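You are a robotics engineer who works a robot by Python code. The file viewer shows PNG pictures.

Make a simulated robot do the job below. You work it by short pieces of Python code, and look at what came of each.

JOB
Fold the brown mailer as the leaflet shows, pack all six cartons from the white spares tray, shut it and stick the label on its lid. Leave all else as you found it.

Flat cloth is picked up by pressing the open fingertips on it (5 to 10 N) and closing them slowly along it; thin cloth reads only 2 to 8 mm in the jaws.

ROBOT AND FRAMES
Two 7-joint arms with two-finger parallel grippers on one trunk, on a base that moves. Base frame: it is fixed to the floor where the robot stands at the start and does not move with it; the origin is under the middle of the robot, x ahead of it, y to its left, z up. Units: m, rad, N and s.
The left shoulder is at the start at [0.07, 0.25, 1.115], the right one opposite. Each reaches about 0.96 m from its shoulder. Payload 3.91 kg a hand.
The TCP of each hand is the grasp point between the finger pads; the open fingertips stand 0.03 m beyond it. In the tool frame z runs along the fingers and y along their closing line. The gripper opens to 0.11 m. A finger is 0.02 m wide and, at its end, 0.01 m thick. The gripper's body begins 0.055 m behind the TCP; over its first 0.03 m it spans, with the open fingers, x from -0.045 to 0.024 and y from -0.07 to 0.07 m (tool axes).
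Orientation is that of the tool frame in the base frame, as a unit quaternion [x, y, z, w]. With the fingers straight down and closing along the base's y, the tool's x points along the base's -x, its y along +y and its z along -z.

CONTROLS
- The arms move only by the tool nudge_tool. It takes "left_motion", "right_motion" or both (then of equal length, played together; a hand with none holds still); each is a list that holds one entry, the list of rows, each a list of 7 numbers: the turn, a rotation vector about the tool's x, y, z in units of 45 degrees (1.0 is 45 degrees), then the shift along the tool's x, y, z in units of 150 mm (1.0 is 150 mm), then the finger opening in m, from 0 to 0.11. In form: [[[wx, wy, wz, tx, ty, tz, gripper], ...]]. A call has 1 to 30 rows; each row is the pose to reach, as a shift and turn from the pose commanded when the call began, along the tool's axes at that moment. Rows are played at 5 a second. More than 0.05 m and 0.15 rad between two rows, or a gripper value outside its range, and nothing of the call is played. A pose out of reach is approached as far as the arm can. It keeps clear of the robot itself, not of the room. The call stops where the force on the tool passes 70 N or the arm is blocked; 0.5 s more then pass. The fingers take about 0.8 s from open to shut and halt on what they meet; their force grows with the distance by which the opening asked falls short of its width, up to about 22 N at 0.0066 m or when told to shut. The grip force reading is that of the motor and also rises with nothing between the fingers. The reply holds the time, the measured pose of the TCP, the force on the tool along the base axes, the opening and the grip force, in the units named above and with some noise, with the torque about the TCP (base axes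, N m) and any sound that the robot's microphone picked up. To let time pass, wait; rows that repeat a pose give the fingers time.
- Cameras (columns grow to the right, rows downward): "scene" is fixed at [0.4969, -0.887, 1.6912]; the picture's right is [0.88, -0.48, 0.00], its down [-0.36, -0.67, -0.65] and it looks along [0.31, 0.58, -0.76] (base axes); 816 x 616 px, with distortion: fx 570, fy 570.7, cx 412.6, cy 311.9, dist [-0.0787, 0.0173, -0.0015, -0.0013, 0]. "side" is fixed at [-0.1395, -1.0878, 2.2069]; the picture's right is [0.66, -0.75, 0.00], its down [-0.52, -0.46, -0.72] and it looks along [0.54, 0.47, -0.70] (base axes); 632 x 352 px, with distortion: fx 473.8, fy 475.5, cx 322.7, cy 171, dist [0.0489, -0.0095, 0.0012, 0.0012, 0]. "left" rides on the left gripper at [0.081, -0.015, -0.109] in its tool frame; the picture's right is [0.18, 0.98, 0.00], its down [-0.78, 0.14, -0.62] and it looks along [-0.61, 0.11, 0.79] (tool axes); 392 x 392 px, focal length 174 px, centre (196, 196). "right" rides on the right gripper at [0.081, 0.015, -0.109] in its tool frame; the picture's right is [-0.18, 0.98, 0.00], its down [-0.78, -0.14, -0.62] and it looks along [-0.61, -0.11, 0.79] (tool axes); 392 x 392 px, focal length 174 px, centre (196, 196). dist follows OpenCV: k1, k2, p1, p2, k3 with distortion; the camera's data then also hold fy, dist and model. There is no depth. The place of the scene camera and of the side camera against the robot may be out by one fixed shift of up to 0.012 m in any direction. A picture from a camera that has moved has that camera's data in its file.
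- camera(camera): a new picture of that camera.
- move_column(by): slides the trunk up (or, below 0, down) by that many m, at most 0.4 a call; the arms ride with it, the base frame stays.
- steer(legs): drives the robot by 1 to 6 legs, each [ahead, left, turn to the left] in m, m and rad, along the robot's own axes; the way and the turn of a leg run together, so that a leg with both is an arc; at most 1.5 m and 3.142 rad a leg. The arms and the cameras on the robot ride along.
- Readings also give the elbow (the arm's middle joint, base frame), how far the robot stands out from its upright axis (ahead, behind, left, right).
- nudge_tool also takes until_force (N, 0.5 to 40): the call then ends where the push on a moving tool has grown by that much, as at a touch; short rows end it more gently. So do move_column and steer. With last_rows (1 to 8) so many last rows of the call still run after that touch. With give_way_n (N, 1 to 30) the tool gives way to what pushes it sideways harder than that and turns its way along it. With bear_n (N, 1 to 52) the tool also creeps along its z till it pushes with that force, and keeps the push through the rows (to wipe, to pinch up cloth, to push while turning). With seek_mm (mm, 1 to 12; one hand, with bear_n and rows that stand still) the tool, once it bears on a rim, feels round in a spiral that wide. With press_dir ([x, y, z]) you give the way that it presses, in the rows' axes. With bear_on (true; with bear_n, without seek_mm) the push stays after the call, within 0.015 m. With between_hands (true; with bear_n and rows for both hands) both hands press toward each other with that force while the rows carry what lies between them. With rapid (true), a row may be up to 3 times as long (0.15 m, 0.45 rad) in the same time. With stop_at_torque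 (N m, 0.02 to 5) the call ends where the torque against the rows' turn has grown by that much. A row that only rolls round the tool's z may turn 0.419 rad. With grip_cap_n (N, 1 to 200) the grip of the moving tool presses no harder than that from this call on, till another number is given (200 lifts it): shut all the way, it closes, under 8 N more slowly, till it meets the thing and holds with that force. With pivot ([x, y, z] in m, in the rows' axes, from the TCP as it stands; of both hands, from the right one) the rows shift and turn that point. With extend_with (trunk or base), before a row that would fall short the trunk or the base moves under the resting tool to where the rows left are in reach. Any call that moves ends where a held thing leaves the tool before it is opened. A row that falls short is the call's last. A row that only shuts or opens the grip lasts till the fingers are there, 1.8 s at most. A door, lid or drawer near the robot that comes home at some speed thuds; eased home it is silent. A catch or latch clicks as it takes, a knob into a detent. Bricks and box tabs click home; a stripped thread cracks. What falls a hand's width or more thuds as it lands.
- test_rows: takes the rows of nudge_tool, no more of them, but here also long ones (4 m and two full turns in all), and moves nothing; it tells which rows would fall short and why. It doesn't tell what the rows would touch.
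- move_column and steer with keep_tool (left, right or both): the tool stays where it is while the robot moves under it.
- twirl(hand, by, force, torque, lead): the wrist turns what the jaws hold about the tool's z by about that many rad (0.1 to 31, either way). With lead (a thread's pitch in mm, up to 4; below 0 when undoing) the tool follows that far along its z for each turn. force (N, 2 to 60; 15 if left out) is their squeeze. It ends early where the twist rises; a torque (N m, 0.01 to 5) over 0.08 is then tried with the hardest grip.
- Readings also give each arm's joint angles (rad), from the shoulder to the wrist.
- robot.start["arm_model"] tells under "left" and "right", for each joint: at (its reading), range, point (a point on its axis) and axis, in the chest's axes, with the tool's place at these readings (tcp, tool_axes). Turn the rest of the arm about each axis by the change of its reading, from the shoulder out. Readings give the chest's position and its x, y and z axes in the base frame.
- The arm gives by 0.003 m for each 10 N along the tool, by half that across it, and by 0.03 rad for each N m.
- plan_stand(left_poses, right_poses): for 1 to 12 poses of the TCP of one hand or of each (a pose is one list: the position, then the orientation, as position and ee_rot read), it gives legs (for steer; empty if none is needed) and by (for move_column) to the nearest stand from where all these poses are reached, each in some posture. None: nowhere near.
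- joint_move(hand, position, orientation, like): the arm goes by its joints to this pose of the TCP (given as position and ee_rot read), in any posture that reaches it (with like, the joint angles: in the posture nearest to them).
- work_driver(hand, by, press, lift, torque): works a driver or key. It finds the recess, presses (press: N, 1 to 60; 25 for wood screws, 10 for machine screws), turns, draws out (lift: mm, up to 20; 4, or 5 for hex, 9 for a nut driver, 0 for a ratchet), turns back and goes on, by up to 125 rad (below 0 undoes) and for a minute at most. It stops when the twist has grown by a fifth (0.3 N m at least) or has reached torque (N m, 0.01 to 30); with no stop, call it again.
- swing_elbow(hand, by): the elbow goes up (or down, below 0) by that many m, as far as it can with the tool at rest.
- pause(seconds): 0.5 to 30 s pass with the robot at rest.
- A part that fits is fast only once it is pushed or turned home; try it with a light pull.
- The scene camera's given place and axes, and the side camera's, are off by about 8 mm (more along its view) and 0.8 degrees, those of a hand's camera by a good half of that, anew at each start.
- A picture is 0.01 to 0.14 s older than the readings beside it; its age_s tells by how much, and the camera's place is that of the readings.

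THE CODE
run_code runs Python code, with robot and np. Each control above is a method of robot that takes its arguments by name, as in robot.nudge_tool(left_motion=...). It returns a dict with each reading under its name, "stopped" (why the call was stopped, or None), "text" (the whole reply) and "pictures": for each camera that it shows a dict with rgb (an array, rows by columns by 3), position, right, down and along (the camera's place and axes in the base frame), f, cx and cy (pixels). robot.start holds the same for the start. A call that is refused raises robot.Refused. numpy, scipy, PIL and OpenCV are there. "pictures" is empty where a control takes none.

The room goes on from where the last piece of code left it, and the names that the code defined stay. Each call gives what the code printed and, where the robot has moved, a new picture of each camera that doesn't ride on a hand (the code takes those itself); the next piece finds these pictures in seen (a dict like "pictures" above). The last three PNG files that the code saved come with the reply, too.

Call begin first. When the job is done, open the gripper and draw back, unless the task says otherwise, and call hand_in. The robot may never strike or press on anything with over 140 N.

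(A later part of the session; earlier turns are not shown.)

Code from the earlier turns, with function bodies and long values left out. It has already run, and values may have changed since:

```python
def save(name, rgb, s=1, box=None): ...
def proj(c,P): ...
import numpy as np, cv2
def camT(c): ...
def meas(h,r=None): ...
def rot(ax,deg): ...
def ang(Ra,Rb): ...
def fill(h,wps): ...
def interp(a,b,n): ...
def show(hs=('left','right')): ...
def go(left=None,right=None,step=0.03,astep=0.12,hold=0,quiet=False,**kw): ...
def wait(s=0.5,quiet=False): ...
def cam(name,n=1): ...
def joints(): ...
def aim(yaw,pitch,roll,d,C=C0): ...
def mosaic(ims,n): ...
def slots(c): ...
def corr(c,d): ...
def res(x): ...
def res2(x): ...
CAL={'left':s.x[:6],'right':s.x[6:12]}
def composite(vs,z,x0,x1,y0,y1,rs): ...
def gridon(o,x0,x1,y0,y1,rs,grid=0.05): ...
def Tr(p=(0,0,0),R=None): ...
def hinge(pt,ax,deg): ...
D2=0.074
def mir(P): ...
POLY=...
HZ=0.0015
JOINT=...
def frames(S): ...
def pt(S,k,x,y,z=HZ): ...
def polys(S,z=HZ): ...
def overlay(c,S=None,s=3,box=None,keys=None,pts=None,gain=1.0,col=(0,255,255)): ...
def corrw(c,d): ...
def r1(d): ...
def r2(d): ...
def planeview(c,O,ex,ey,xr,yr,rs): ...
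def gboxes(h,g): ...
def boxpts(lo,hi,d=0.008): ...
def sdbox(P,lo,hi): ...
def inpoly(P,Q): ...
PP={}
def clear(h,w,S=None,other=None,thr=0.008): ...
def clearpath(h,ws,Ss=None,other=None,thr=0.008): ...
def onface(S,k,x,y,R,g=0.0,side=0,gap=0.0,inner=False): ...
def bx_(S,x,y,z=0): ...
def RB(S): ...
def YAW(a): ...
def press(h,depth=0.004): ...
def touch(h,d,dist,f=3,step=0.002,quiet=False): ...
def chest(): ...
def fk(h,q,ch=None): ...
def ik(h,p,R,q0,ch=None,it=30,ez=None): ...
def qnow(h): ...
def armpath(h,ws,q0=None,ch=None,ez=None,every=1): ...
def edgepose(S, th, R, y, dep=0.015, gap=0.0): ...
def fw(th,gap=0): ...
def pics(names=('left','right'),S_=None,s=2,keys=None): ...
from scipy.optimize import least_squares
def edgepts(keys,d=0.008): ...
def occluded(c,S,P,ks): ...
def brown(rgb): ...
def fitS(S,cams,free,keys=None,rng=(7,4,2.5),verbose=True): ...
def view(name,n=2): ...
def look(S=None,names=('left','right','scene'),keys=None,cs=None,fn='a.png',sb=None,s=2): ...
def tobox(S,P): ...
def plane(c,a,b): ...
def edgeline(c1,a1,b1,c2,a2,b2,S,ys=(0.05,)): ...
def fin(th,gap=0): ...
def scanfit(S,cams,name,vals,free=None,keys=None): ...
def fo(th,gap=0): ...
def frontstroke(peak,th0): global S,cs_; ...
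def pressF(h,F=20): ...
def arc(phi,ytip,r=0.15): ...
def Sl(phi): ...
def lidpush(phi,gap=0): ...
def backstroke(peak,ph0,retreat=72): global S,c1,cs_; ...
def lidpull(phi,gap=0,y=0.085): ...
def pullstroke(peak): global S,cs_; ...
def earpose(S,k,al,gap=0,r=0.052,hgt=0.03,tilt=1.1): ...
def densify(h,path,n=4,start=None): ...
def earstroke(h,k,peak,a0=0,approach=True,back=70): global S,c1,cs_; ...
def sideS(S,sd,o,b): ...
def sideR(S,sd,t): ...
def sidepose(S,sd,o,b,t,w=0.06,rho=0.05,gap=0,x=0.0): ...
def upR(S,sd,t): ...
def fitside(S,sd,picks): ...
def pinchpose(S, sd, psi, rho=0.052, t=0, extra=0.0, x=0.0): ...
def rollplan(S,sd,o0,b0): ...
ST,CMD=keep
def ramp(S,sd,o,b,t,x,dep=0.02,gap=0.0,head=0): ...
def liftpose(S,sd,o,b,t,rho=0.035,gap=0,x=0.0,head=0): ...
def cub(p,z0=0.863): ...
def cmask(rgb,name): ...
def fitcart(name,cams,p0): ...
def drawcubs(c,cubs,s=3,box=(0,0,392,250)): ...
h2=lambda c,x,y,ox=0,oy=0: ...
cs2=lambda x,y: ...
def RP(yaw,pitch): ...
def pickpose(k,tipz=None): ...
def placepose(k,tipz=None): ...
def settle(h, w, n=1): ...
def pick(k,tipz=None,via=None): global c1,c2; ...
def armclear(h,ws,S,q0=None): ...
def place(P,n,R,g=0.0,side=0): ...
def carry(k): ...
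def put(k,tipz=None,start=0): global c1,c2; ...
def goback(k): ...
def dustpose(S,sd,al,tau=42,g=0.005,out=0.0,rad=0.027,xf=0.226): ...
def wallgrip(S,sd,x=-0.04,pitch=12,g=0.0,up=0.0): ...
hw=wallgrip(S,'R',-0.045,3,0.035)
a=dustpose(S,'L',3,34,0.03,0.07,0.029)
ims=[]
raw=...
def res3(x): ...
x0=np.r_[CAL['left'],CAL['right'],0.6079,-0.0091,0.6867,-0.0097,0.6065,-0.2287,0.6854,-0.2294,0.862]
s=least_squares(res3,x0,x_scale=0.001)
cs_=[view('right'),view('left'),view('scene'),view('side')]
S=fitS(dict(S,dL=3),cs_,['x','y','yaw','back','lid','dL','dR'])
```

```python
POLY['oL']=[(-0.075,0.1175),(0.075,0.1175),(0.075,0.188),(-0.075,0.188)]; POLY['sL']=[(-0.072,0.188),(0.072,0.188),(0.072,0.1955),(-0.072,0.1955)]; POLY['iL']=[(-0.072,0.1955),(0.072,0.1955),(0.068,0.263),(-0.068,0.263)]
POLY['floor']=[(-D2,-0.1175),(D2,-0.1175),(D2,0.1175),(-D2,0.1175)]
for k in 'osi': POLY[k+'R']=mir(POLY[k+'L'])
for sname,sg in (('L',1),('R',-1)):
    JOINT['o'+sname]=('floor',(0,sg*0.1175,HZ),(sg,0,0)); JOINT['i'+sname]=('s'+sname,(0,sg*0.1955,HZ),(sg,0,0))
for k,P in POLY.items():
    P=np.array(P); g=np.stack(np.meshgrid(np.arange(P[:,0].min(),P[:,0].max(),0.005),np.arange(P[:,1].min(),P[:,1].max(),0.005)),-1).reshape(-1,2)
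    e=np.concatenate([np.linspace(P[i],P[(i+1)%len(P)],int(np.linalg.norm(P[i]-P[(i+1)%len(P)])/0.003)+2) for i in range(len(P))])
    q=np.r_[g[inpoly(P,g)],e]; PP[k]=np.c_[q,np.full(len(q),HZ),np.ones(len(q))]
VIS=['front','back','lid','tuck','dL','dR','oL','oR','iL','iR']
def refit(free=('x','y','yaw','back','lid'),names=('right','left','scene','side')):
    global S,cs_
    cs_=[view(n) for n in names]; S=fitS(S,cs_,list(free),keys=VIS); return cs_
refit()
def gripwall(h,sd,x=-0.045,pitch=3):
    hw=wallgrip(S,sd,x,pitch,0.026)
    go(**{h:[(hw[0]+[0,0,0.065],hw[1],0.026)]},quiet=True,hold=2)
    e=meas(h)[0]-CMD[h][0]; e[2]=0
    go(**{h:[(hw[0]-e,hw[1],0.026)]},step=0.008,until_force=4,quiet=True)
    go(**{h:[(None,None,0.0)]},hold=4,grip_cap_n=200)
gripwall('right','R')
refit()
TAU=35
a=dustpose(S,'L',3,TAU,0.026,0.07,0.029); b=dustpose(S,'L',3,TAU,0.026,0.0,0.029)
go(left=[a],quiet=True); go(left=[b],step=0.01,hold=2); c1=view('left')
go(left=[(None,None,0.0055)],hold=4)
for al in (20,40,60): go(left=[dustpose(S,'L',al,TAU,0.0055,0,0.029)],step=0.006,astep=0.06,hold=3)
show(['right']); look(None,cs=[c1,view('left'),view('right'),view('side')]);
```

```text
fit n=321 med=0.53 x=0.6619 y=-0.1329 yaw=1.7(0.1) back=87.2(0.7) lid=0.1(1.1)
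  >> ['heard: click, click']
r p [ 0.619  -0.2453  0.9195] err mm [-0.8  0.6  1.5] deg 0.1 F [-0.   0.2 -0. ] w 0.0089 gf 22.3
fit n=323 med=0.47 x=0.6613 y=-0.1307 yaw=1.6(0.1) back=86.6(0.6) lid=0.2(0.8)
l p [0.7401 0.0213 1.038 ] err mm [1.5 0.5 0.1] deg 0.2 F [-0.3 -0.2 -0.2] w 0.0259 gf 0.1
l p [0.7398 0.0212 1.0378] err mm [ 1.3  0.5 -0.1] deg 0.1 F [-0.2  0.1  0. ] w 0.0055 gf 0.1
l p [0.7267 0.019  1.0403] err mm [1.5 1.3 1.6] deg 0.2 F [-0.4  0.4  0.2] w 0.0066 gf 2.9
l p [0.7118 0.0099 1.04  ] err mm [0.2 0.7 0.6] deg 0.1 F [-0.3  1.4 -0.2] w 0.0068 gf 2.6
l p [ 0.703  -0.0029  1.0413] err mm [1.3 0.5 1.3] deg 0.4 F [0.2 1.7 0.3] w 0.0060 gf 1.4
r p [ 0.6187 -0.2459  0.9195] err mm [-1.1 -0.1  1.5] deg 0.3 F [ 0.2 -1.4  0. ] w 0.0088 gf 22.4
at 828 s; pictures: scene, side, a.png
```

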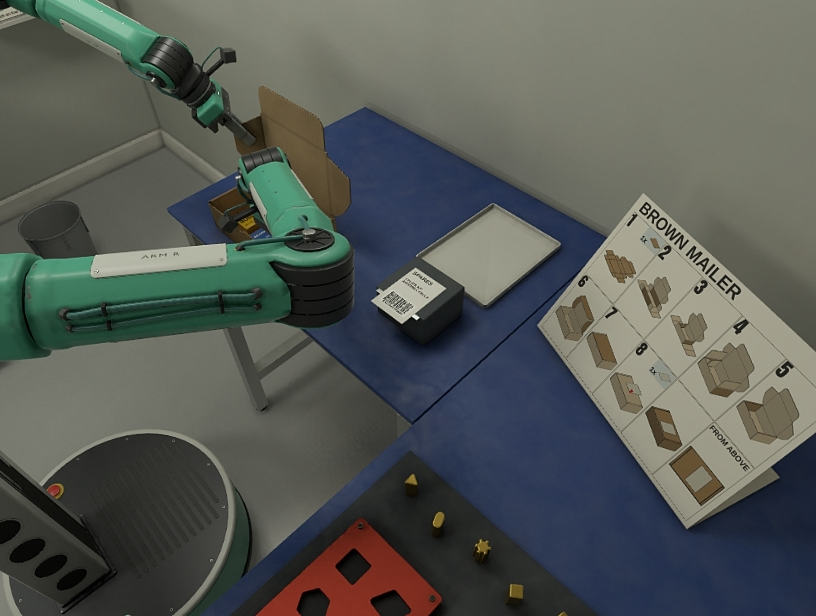

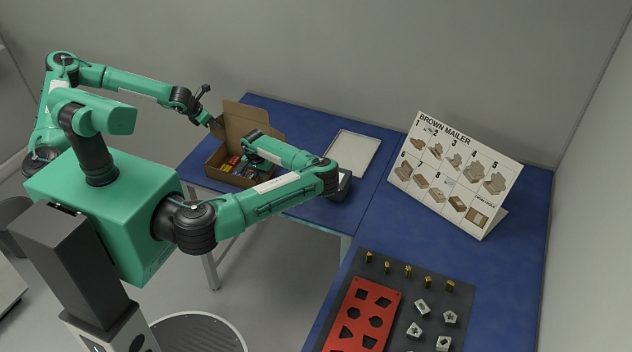

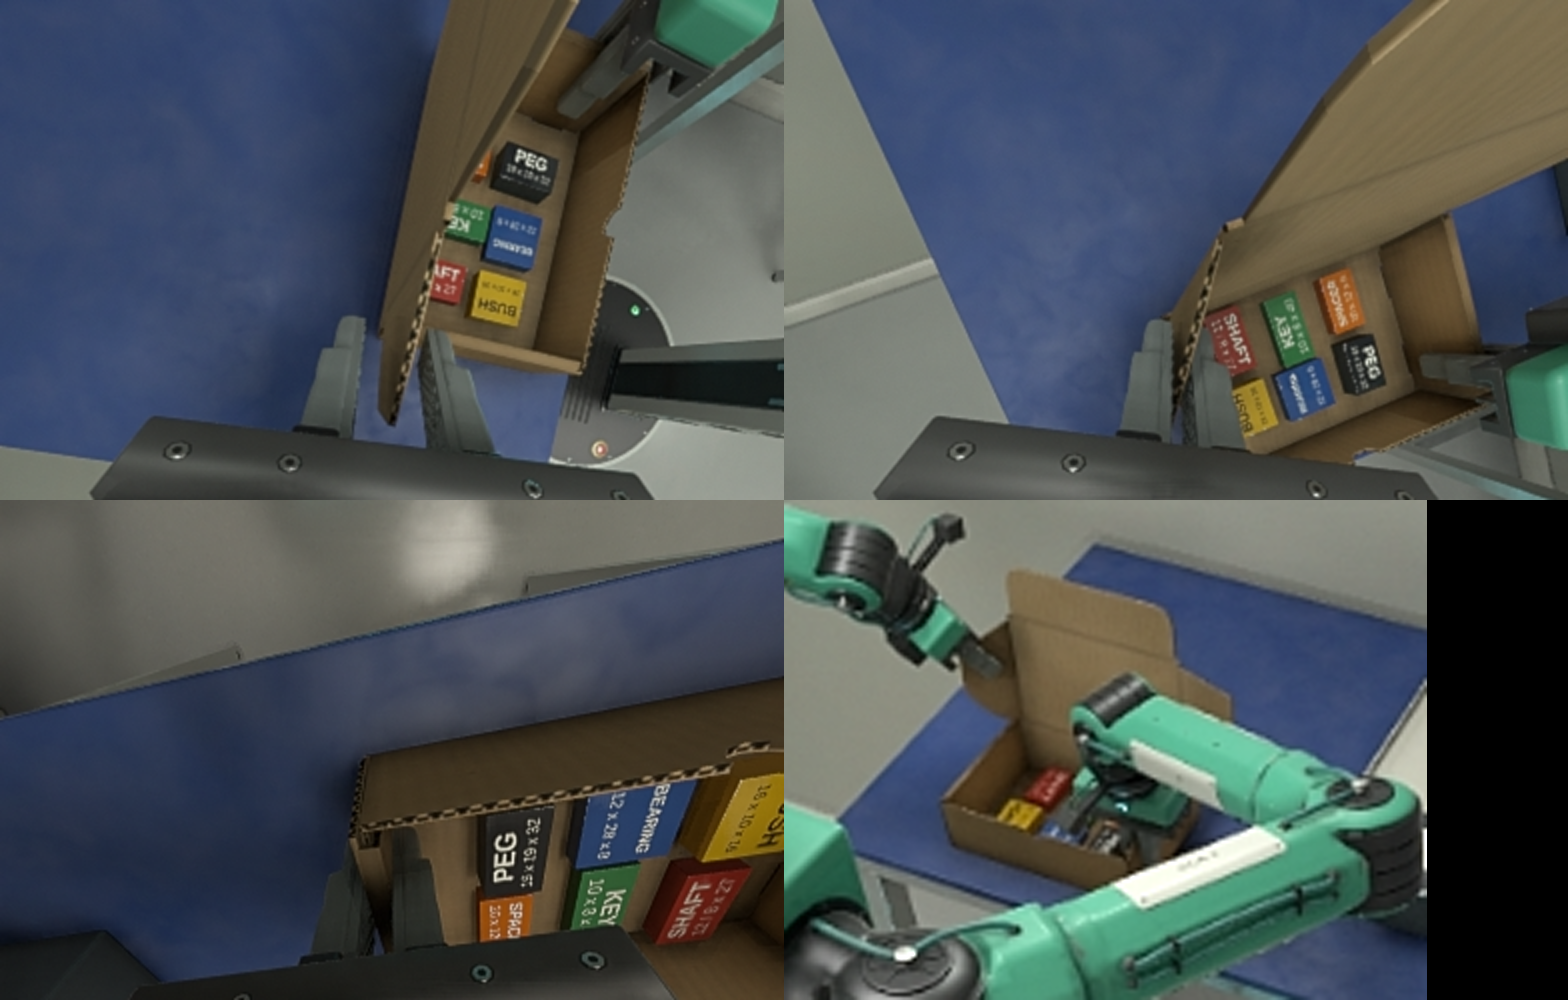

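```python
def dustturn(h,sd,a0,peak,rel):
    global c1
    go(**{h:[dustpose(S,sd,al,TAU,0.0055,0,0.029) for al in list(np.arange(a0+15,peak-4,15))+[peak]]},step=0.006,astep=0.06,hold=5); c1=view(h); show()
    go(**{h:[dustpose(S,sd,al,TAU,0.0055,0,0.029) for al in (peak-12,peak-24,rel)]},step=0.006,astep=0.06,hold=2)
    go(**{h:[dustpose(S,sd,rel,TAU,0.03,0,0.029)]},hold=4,quiet=True)
dustturn('left','L',60,128,90); joints()
cs_=[view('left'),view('side'),view('scene')]
S=fitS(dict(S,dL=88),cs_,['back','lid','dL'],keys=VIS)
look(S,cs=[c1,cs_[0]],keys=['lid','dL','tuck','oL']);
```

```text
STOPPED stopped in row 8 (left hand): the held thing left the tool; the commanded pose is now the measured one
l p [ 0.698  -0.0149  1.0415] err mm [0. 0. 0.] deg 0.0 F [0.  1.8 1.1] w 0.0061 gf 1.1
l p [ 0.698  -0.0149  1.0415] err mm [0. 0. 0.] deg 0.0 F [0.  1.8 1.1] w 0.0061 gf 1.1
r p [ 0.6196 -0.2453  0.9197] err mm [0. 0. 0.] deg 0.0 F [ 0.6 -0.9  0.2] w 0.0088 gf 21.9
l p [ 0.6963 -0.0258  1.0399] err mm [ 0.2  0.8 -0.4] deg 0.3 F [-0.1  0.5  0.2] w 0.0054 gf 0.0
l q [1.855, 0.497, -2.049, 1.848, -2.021, 1.105, 1.557] elbow [0.473 0.292 1.34 ]
r q [1.44, 0.55, -1.759, 1.745, -1.784, 1.321, -1.939] elbow [ 0.461 -0.576  1.2  ]
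chest [ 0.054 -0.13   1.248] base [ 0.049 -0.13 ] head -0.3
fit n=231 med=0.29 back=88.9(0.5) lid=-3.1(0.7) dL=79.5(0.4)
at 836 s; pictures: scene, side, a.png
```

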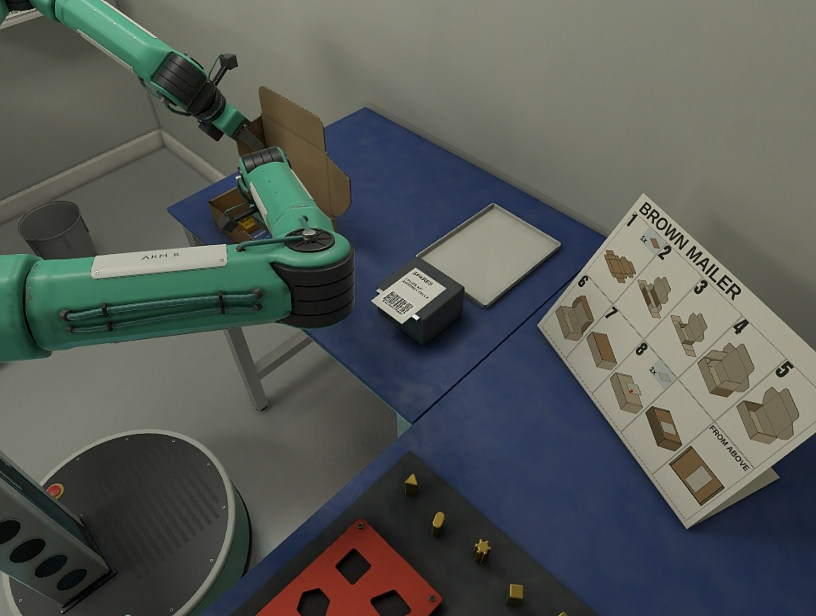

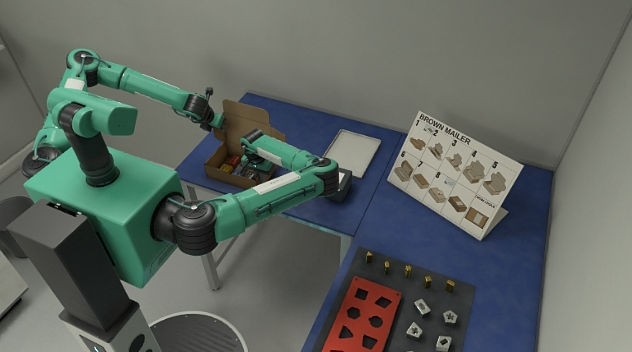

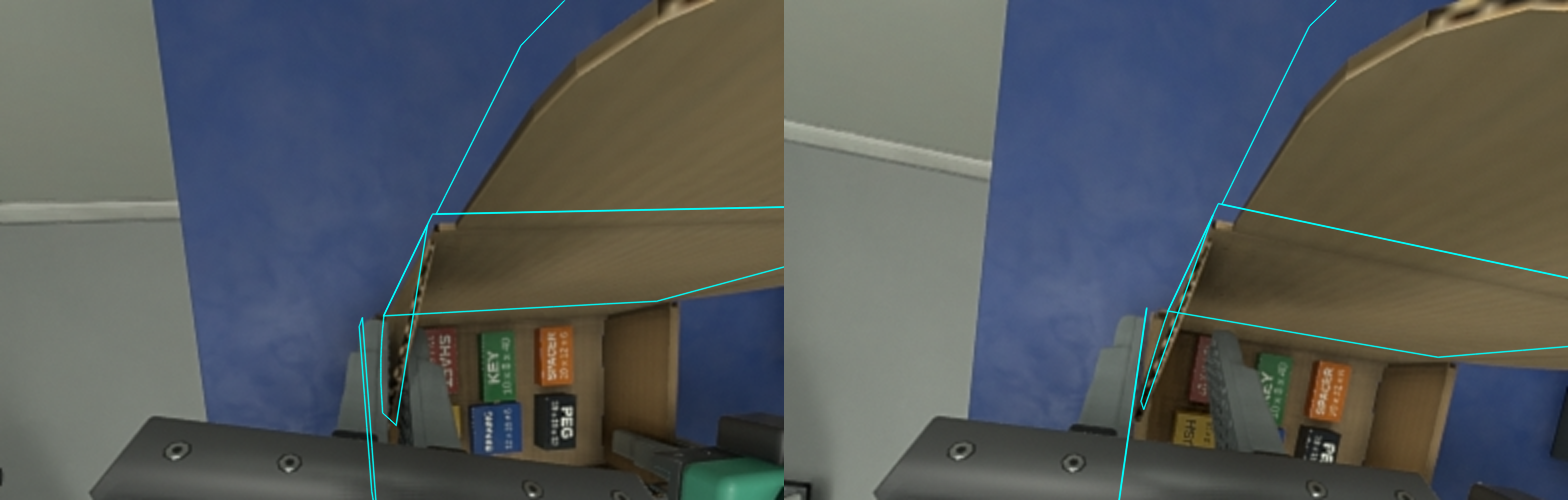

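```python
import re
def gor(h,path,step=0.006,astep=0.06,hold=3,quiet=False,**kw):
    ws=fill(h,path); dense=[]; prev=CMD[h]
    for w in ws:
        n=max(1,int(np.ceil(np.linalg.norm(w[0]-prev[0])/step-1e-6)),int(np.ceil(ang(prev[1],w[1])/astep-1e-6))); dense+=interp(prev,w,n); prev=w
    i=0
    for attempt in range(20):
        seg=dense[i:i+24]; last=i+24>=len(dense)
        r=go(**{h:seg},step=0.045,astep=0.14,hold=hold if last else 0,quiet=True,**kw)
        if r['stopped']:
            if 'left the tool' not in r['stopped']: break
            m=re.search(r'row (\d+)',r['stopped']); i=min(len(dense)-1,i+max(0,(int(m.group(1)) if m else len(seg))-1))
        elif last: break
        else: i+=24
    if not quiet: show([h])
    return r
def dustturn(h,sd,a0,peak,rel):
    global c1
    gor(h,[dustpose(S,sd,al,TAU,0.0055,0,0.029) for al in list(np.arange(a0+15,peak-4,15))+[peak]],hold=5); c1=view(h); show()
    gor(h,[dustpose(S,sd,al,TAU,0.0055,0,0.029) for al in (peak-12,peak-24,rel)],hold=2)
    gor(h,[dustpose(S,sd,rel,TAU,0.034,0,0.029)],hold=4,quiet=True)
S.update(back=88,lid=-1)
go(left=[dustpose(S,'L',84,TAU,0.026,0,0.029)],hold=2,quiet=True); go(left=[(None,None,0.0055)],hold=4,quiet=True)
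dustturn('left','L',84,126,88)
cs_=[view('left'),view('side'),view('scene')]
S=fitS(dict(S,dL=88),cs_,['back','lid','dL'],keys=VIS)
look(S,cs=[c1,cs_[0]],keys=['lid','dL','tuck','oL']);
```

```text
l p [ 0.7044 -0.0539  1.0404] err mm [ 0.6 -0.3  0.6] deg 0.3 F [-0.1  1.7 -0. ] w 0.0059 gf 0.8
l p [ 0.7044 -0.0539  1.0404] err mm [ 0.6 -0.3  0.6] deg 0.3 F [-0.1  1.7 -0. ] w 0.0059 gf 0.8
r p [ 0.619  -0.2449  0.9191] err mm [-0.5  0.4 -0.6] deg 0.3 F [ 0.  -1.4  0. ] w 0.0088 gf 22.0
l p [ 0.6944 -0.0258  1.0385] err mm [ 0.2 -0.7 -1.8] deg 0.5 F [-0.5  0.2 -0.3] w 0.0054 gf 0.3
fit n=238 med=0.35 back=88.0(0.5) lid=-2.4(0.7) dL=90.3(0.5)
at 847 s; pictures: scene, side, a.png
```

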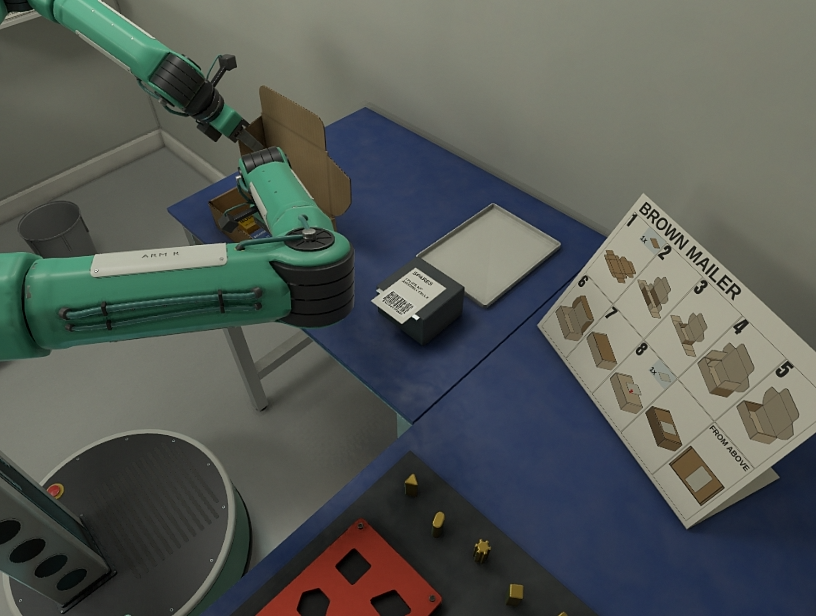

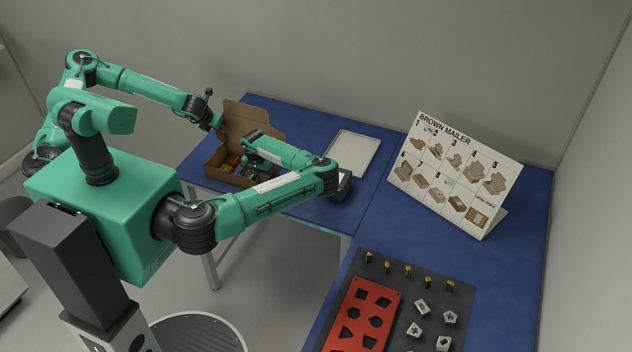

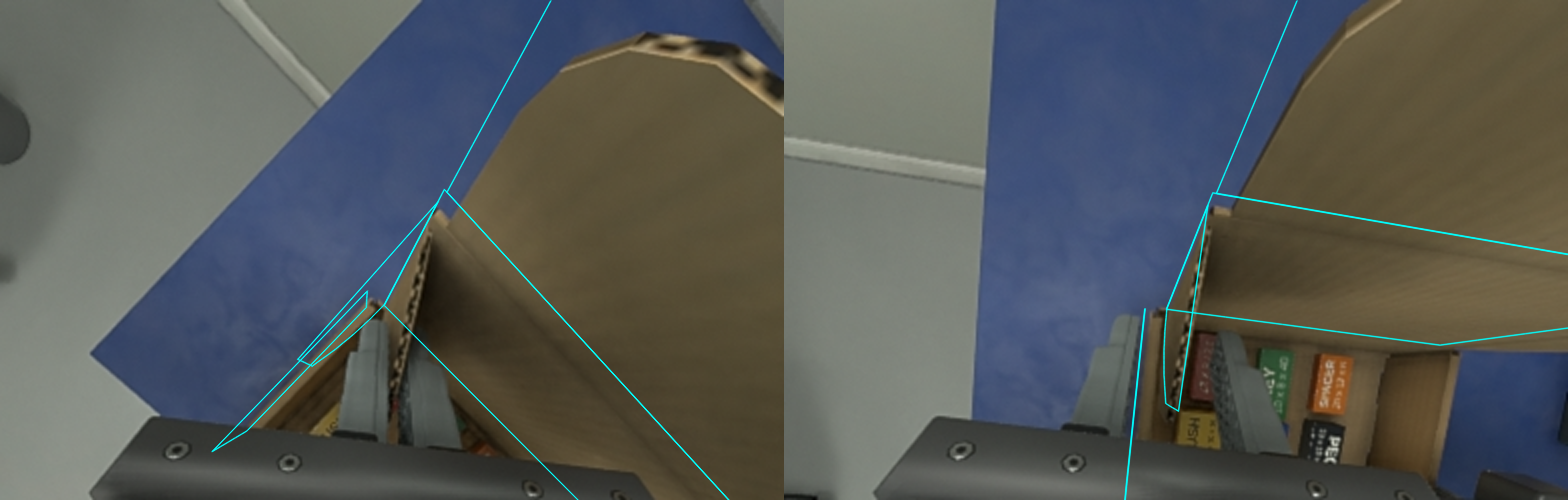

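```python
go(left=[dustpose(S,'L',88,TAU,0.034,0.075,0.029)],step=0.012,quiet=True)
go(right=[(None,None,0.028)],hold=3,quiet=True); go(right=[(CMD['right'][0]+[0,0,0.075],),(CMD['right'][0]+[-0.03,-0.08,0.17],)],step=0.02,quiet=True)
hw=wallgrip(S,'L',-0.047,4,0.026)
path=[(CMD['left'][0]+[-0.07,0.03,0.0],RB(S)@YAW(100)),(hw[0]+[-0.03,0,0.14],RB(S)@RP(20,4),0.026),(hw[0]+[0,0,0.08],hw[1])]
clearpath('left',densify('left',path+[hw],5),S,CMD['right'],thr=0.012)
go(left=path,quiet=True); wait(0.5,True)
refit(('x','y','yaw','back','lid','dL'))
gripwall('left','L',-0.047,4)
refit(('x','y','yaw','back','lid','dL','dR'))
look(S,cs=cs_[:2]);
```

```text
left clear: f-/feL 10@19, f+/oL 7@17, f+/sL 8@17, f-/sL 8@17, f-/iL 8@19, F-/feL 10@19, F+/oL 7@19, F+/sL 8@18, F-/sL 8@18, F-/iL 8@19
fit n=264 med=0.32 x=0.6646 y=-0.1317 yaw=2.1(0.1) back=90.5(0.6) lid=-4.5(0.9) dL=85.2(3.2)
l p [ 0.6117 -0.0195  0.9181] err mm [1.5 0.5 0.2] deg 0.5 F [-0.1  0.3  0.5] w 0.0086 gf 22.1
fit n=251 med=0.36 x=0.6655 y=-0.1325 yaw=2.8(0.2) back=92.7(1.1) lid=-7.2(1.6) dL=81.4(4.3) dR=1.6(1.0)
at 865 s; pictures: scene, side, a.png
```

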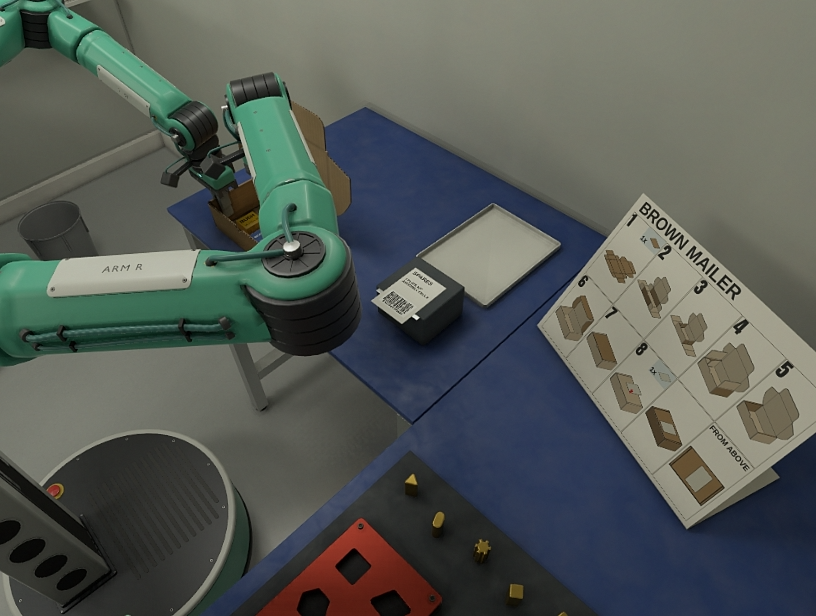

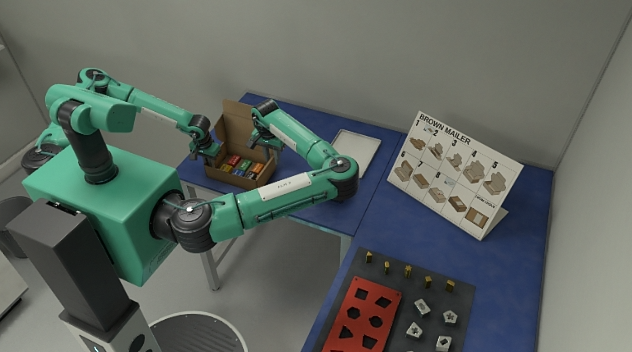

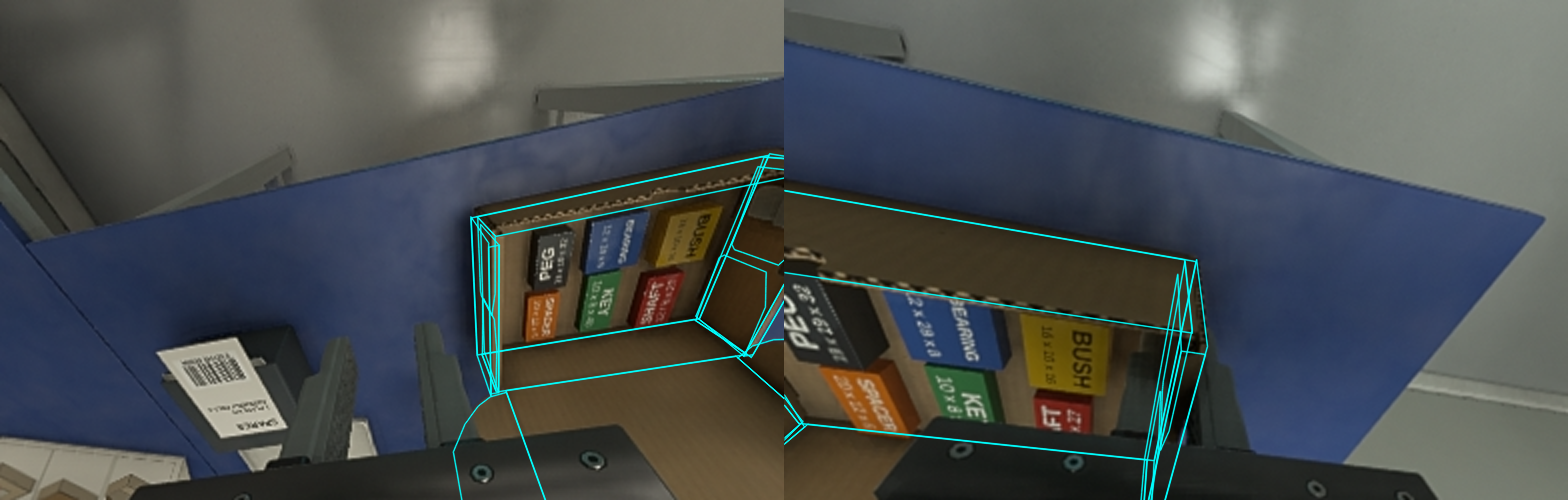

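```python
S.update(x=0.662,y=-0.1315,yaw=1.7,back=87.5,lid=-0.5,dL=88,dR=0)
_cam=cam
def cam(name,n=1):
    rs=[robot.camera(camera=name) for _ in range(n)]
    for r in rs:
        if r['text'].strip()!='taken': print('  cam>>',r['text'][:100])
    ps=[r['pictures'][name] for r in rs]; p=dict(ps[-1]); p['rgb']=np.mean([q['rgb'].astype(float) for q in ps],0)
    return camT(p)
p,R,g=CMD['left']
go(left=[(None,None,0.03)],hold=5)
go(left=[(p+[0,0,0.07],),(bx_(S,0.0,0.045,0.17),RB(S)@rot([1,0,0],12)@RP(0,0),0.09)],quiet=True) if False else None
go(left=[(p+[0,0,0.075],),(bx_(S,-0.035,0.05,0.135),RB(S)@RP(0,0),0.08)],step=0.02,quiet=True); wait(0.6,True)
c1=view('left',4); c2=view('right',4)
P=[bx_(S,x,y,0.003) for x in (-0.054,-0.024,0.024,0.054) for y in (0.1075,)]
save('a.png',np.hstack([overlay(c1,None,5,(190,50,330,230),gain=2.2,pts=P),overlay(c2,None,5,(260,60,392,240),gain=2.2,pts=P)]))
```

```text
l p [ 0.612  -0.0192  0.9183] err mm [1.8 0.8 0.4] deg 0.4 F [ 0.1 -0.   0.3] w 0.0296 gf 0.1
at 869 s; pictures: scene, side, a.png
```

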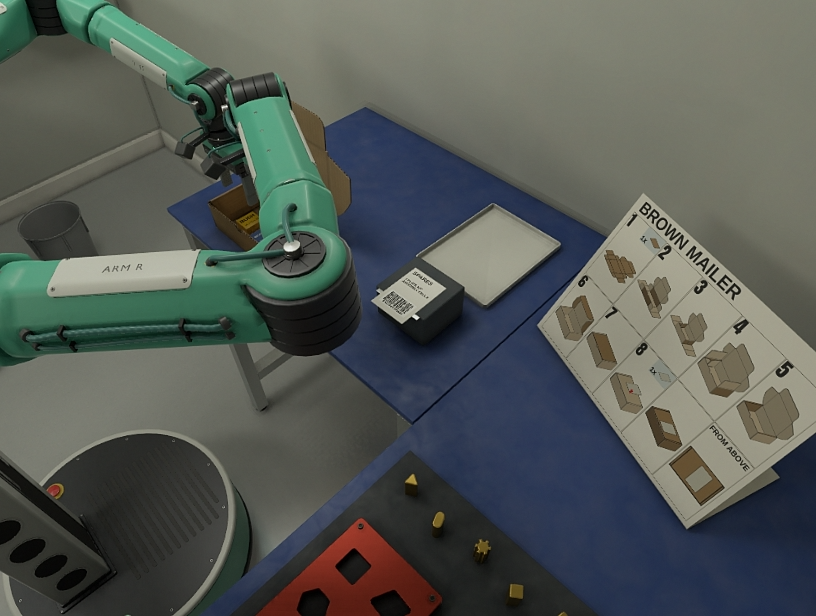

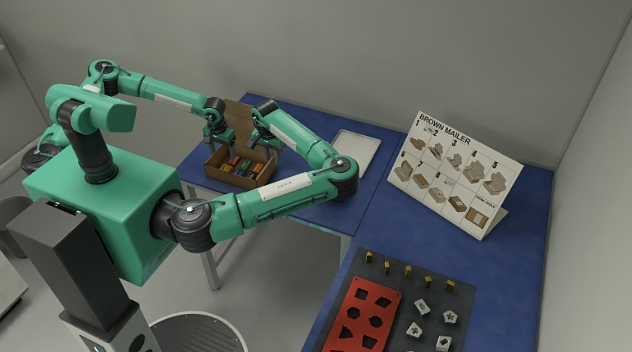

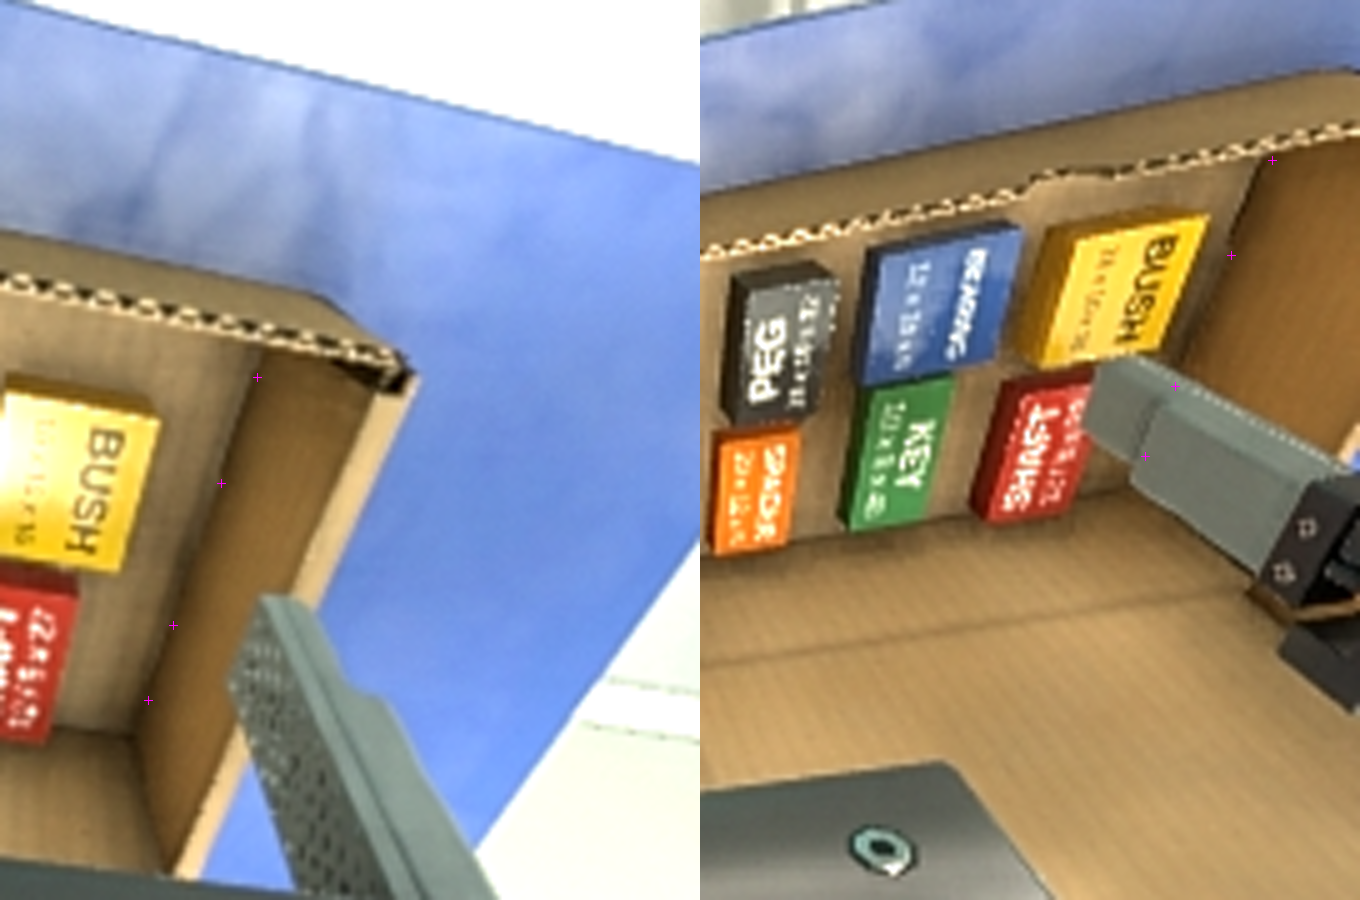

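```python
cs_=[view(n) for n in ('left','right','scene')]
look(S,cs=cs_,fn='a.png')
look(None,cs=cs_,fn='b.png')
show()
print(VIS)
```

```text
l p [ 0.6279 -0.0826  0.9941] err mm [ 2.4 -0.  -0.9] deg 0.7 F [ 0.  -0.1  0.2] w 0.0795 gf 0.0
r p [ 0.5891 -0.3269  1.0901] err mm [-0.5 -1.6  0.4] deg 0.2 F [-0.4 -0.  -0.3] w 0.0280 gf 0.0
['front', 'back', 'lid', 'tuck', 'dL', 'dR', 'oL', 'oR', 'iL', 'iR']
at 869 s; pictures: a.png, b.png
```

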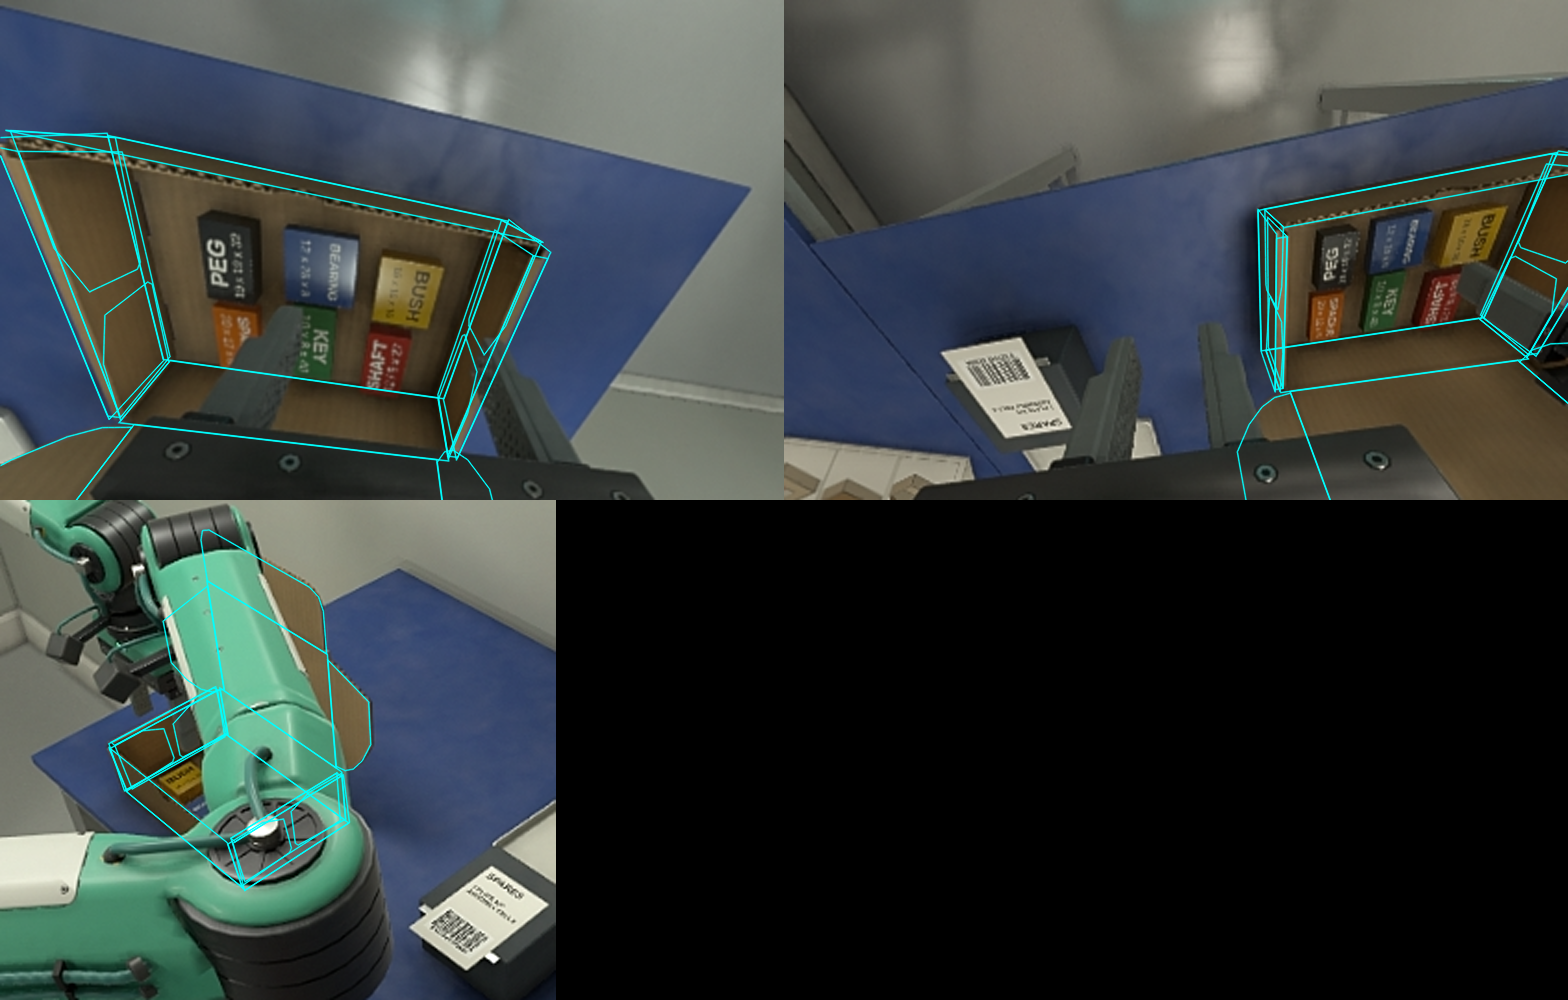

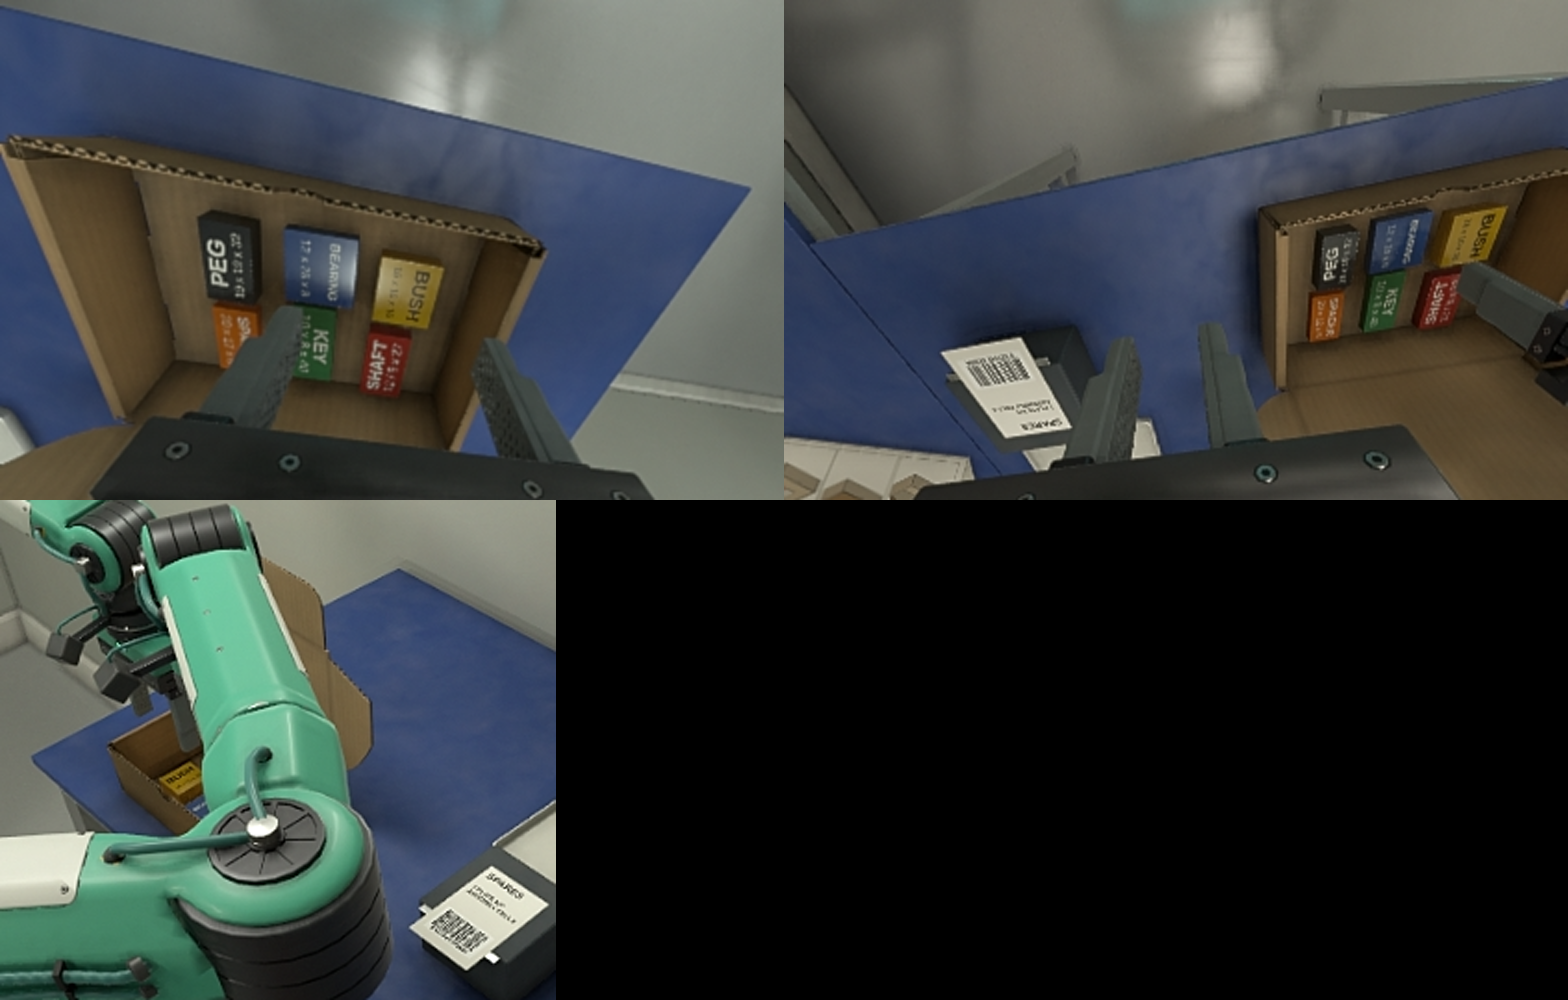

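```python
from PIL import Image
cA=view('left',4)
p,R=CMD['left'][0],CMD['left'][1]
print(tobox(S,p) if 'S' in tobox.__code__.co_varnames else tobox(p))
tgt=bx_(S,-0.035,-0.02,0.135)
print(clearpath('left',[(tgt,R,0.08)],S,CMD['right']))
go(left=[(tgt,R,0.08)],hold=3)
cB=view('left',4)
def crop(c,x0,y0,x1,y1,s=8,g=1.6):
    a=np.clip(c['rgb'][y0:y1,x0:x1].astype(float)*g,0,255).astype(np.uint8)
    return Image.fromarray(a).resize(((x1-x0)*s,(y1-y0)*s),Image.BICUBIC)
def rect(c,P0,ex,ey,nx,ny,res=0.0002,g=1.8):
    import cv2
    I,J=np.meshgrid(np.arange(nx),np.arange(ny))
    P=P0+I[...,None]*res*np.array(ex)+J[...,None]*res*np.array(ey)
    q=proj(c,P.reshape(-1,3)).reshape(ny,nx,2).astype(np.float32)
    return np.clip(cv2.remap(c['rgb'].astype(np.float32),q[...,0],q[...,1],cv2.INTER_CUBIC)*g,0,255).astype(np.uint8)
Rb=RB(S)
a=rect(cA,bx_(S,-0.08,-0.085,0.003),Rb[:,0],-Rb[:,1],800,250)
b=rect(cB,bx_(S,-0.08,0.085,0.003),Rb[:,0],Rb[:,1],800,250)
Image.fromarray(np.vstack([a,b])).resize((1600,1000)).save('a.png')
look(None,cs=[cA,cB],fn='b.png')
```

```text
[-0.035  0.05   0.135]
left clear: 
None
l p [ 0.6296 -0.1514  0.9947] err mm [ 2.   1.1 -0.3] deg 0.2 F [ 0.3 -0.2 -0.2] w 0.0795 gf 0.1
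at 871 s; pictures: scene, side, a.png, b.png
```

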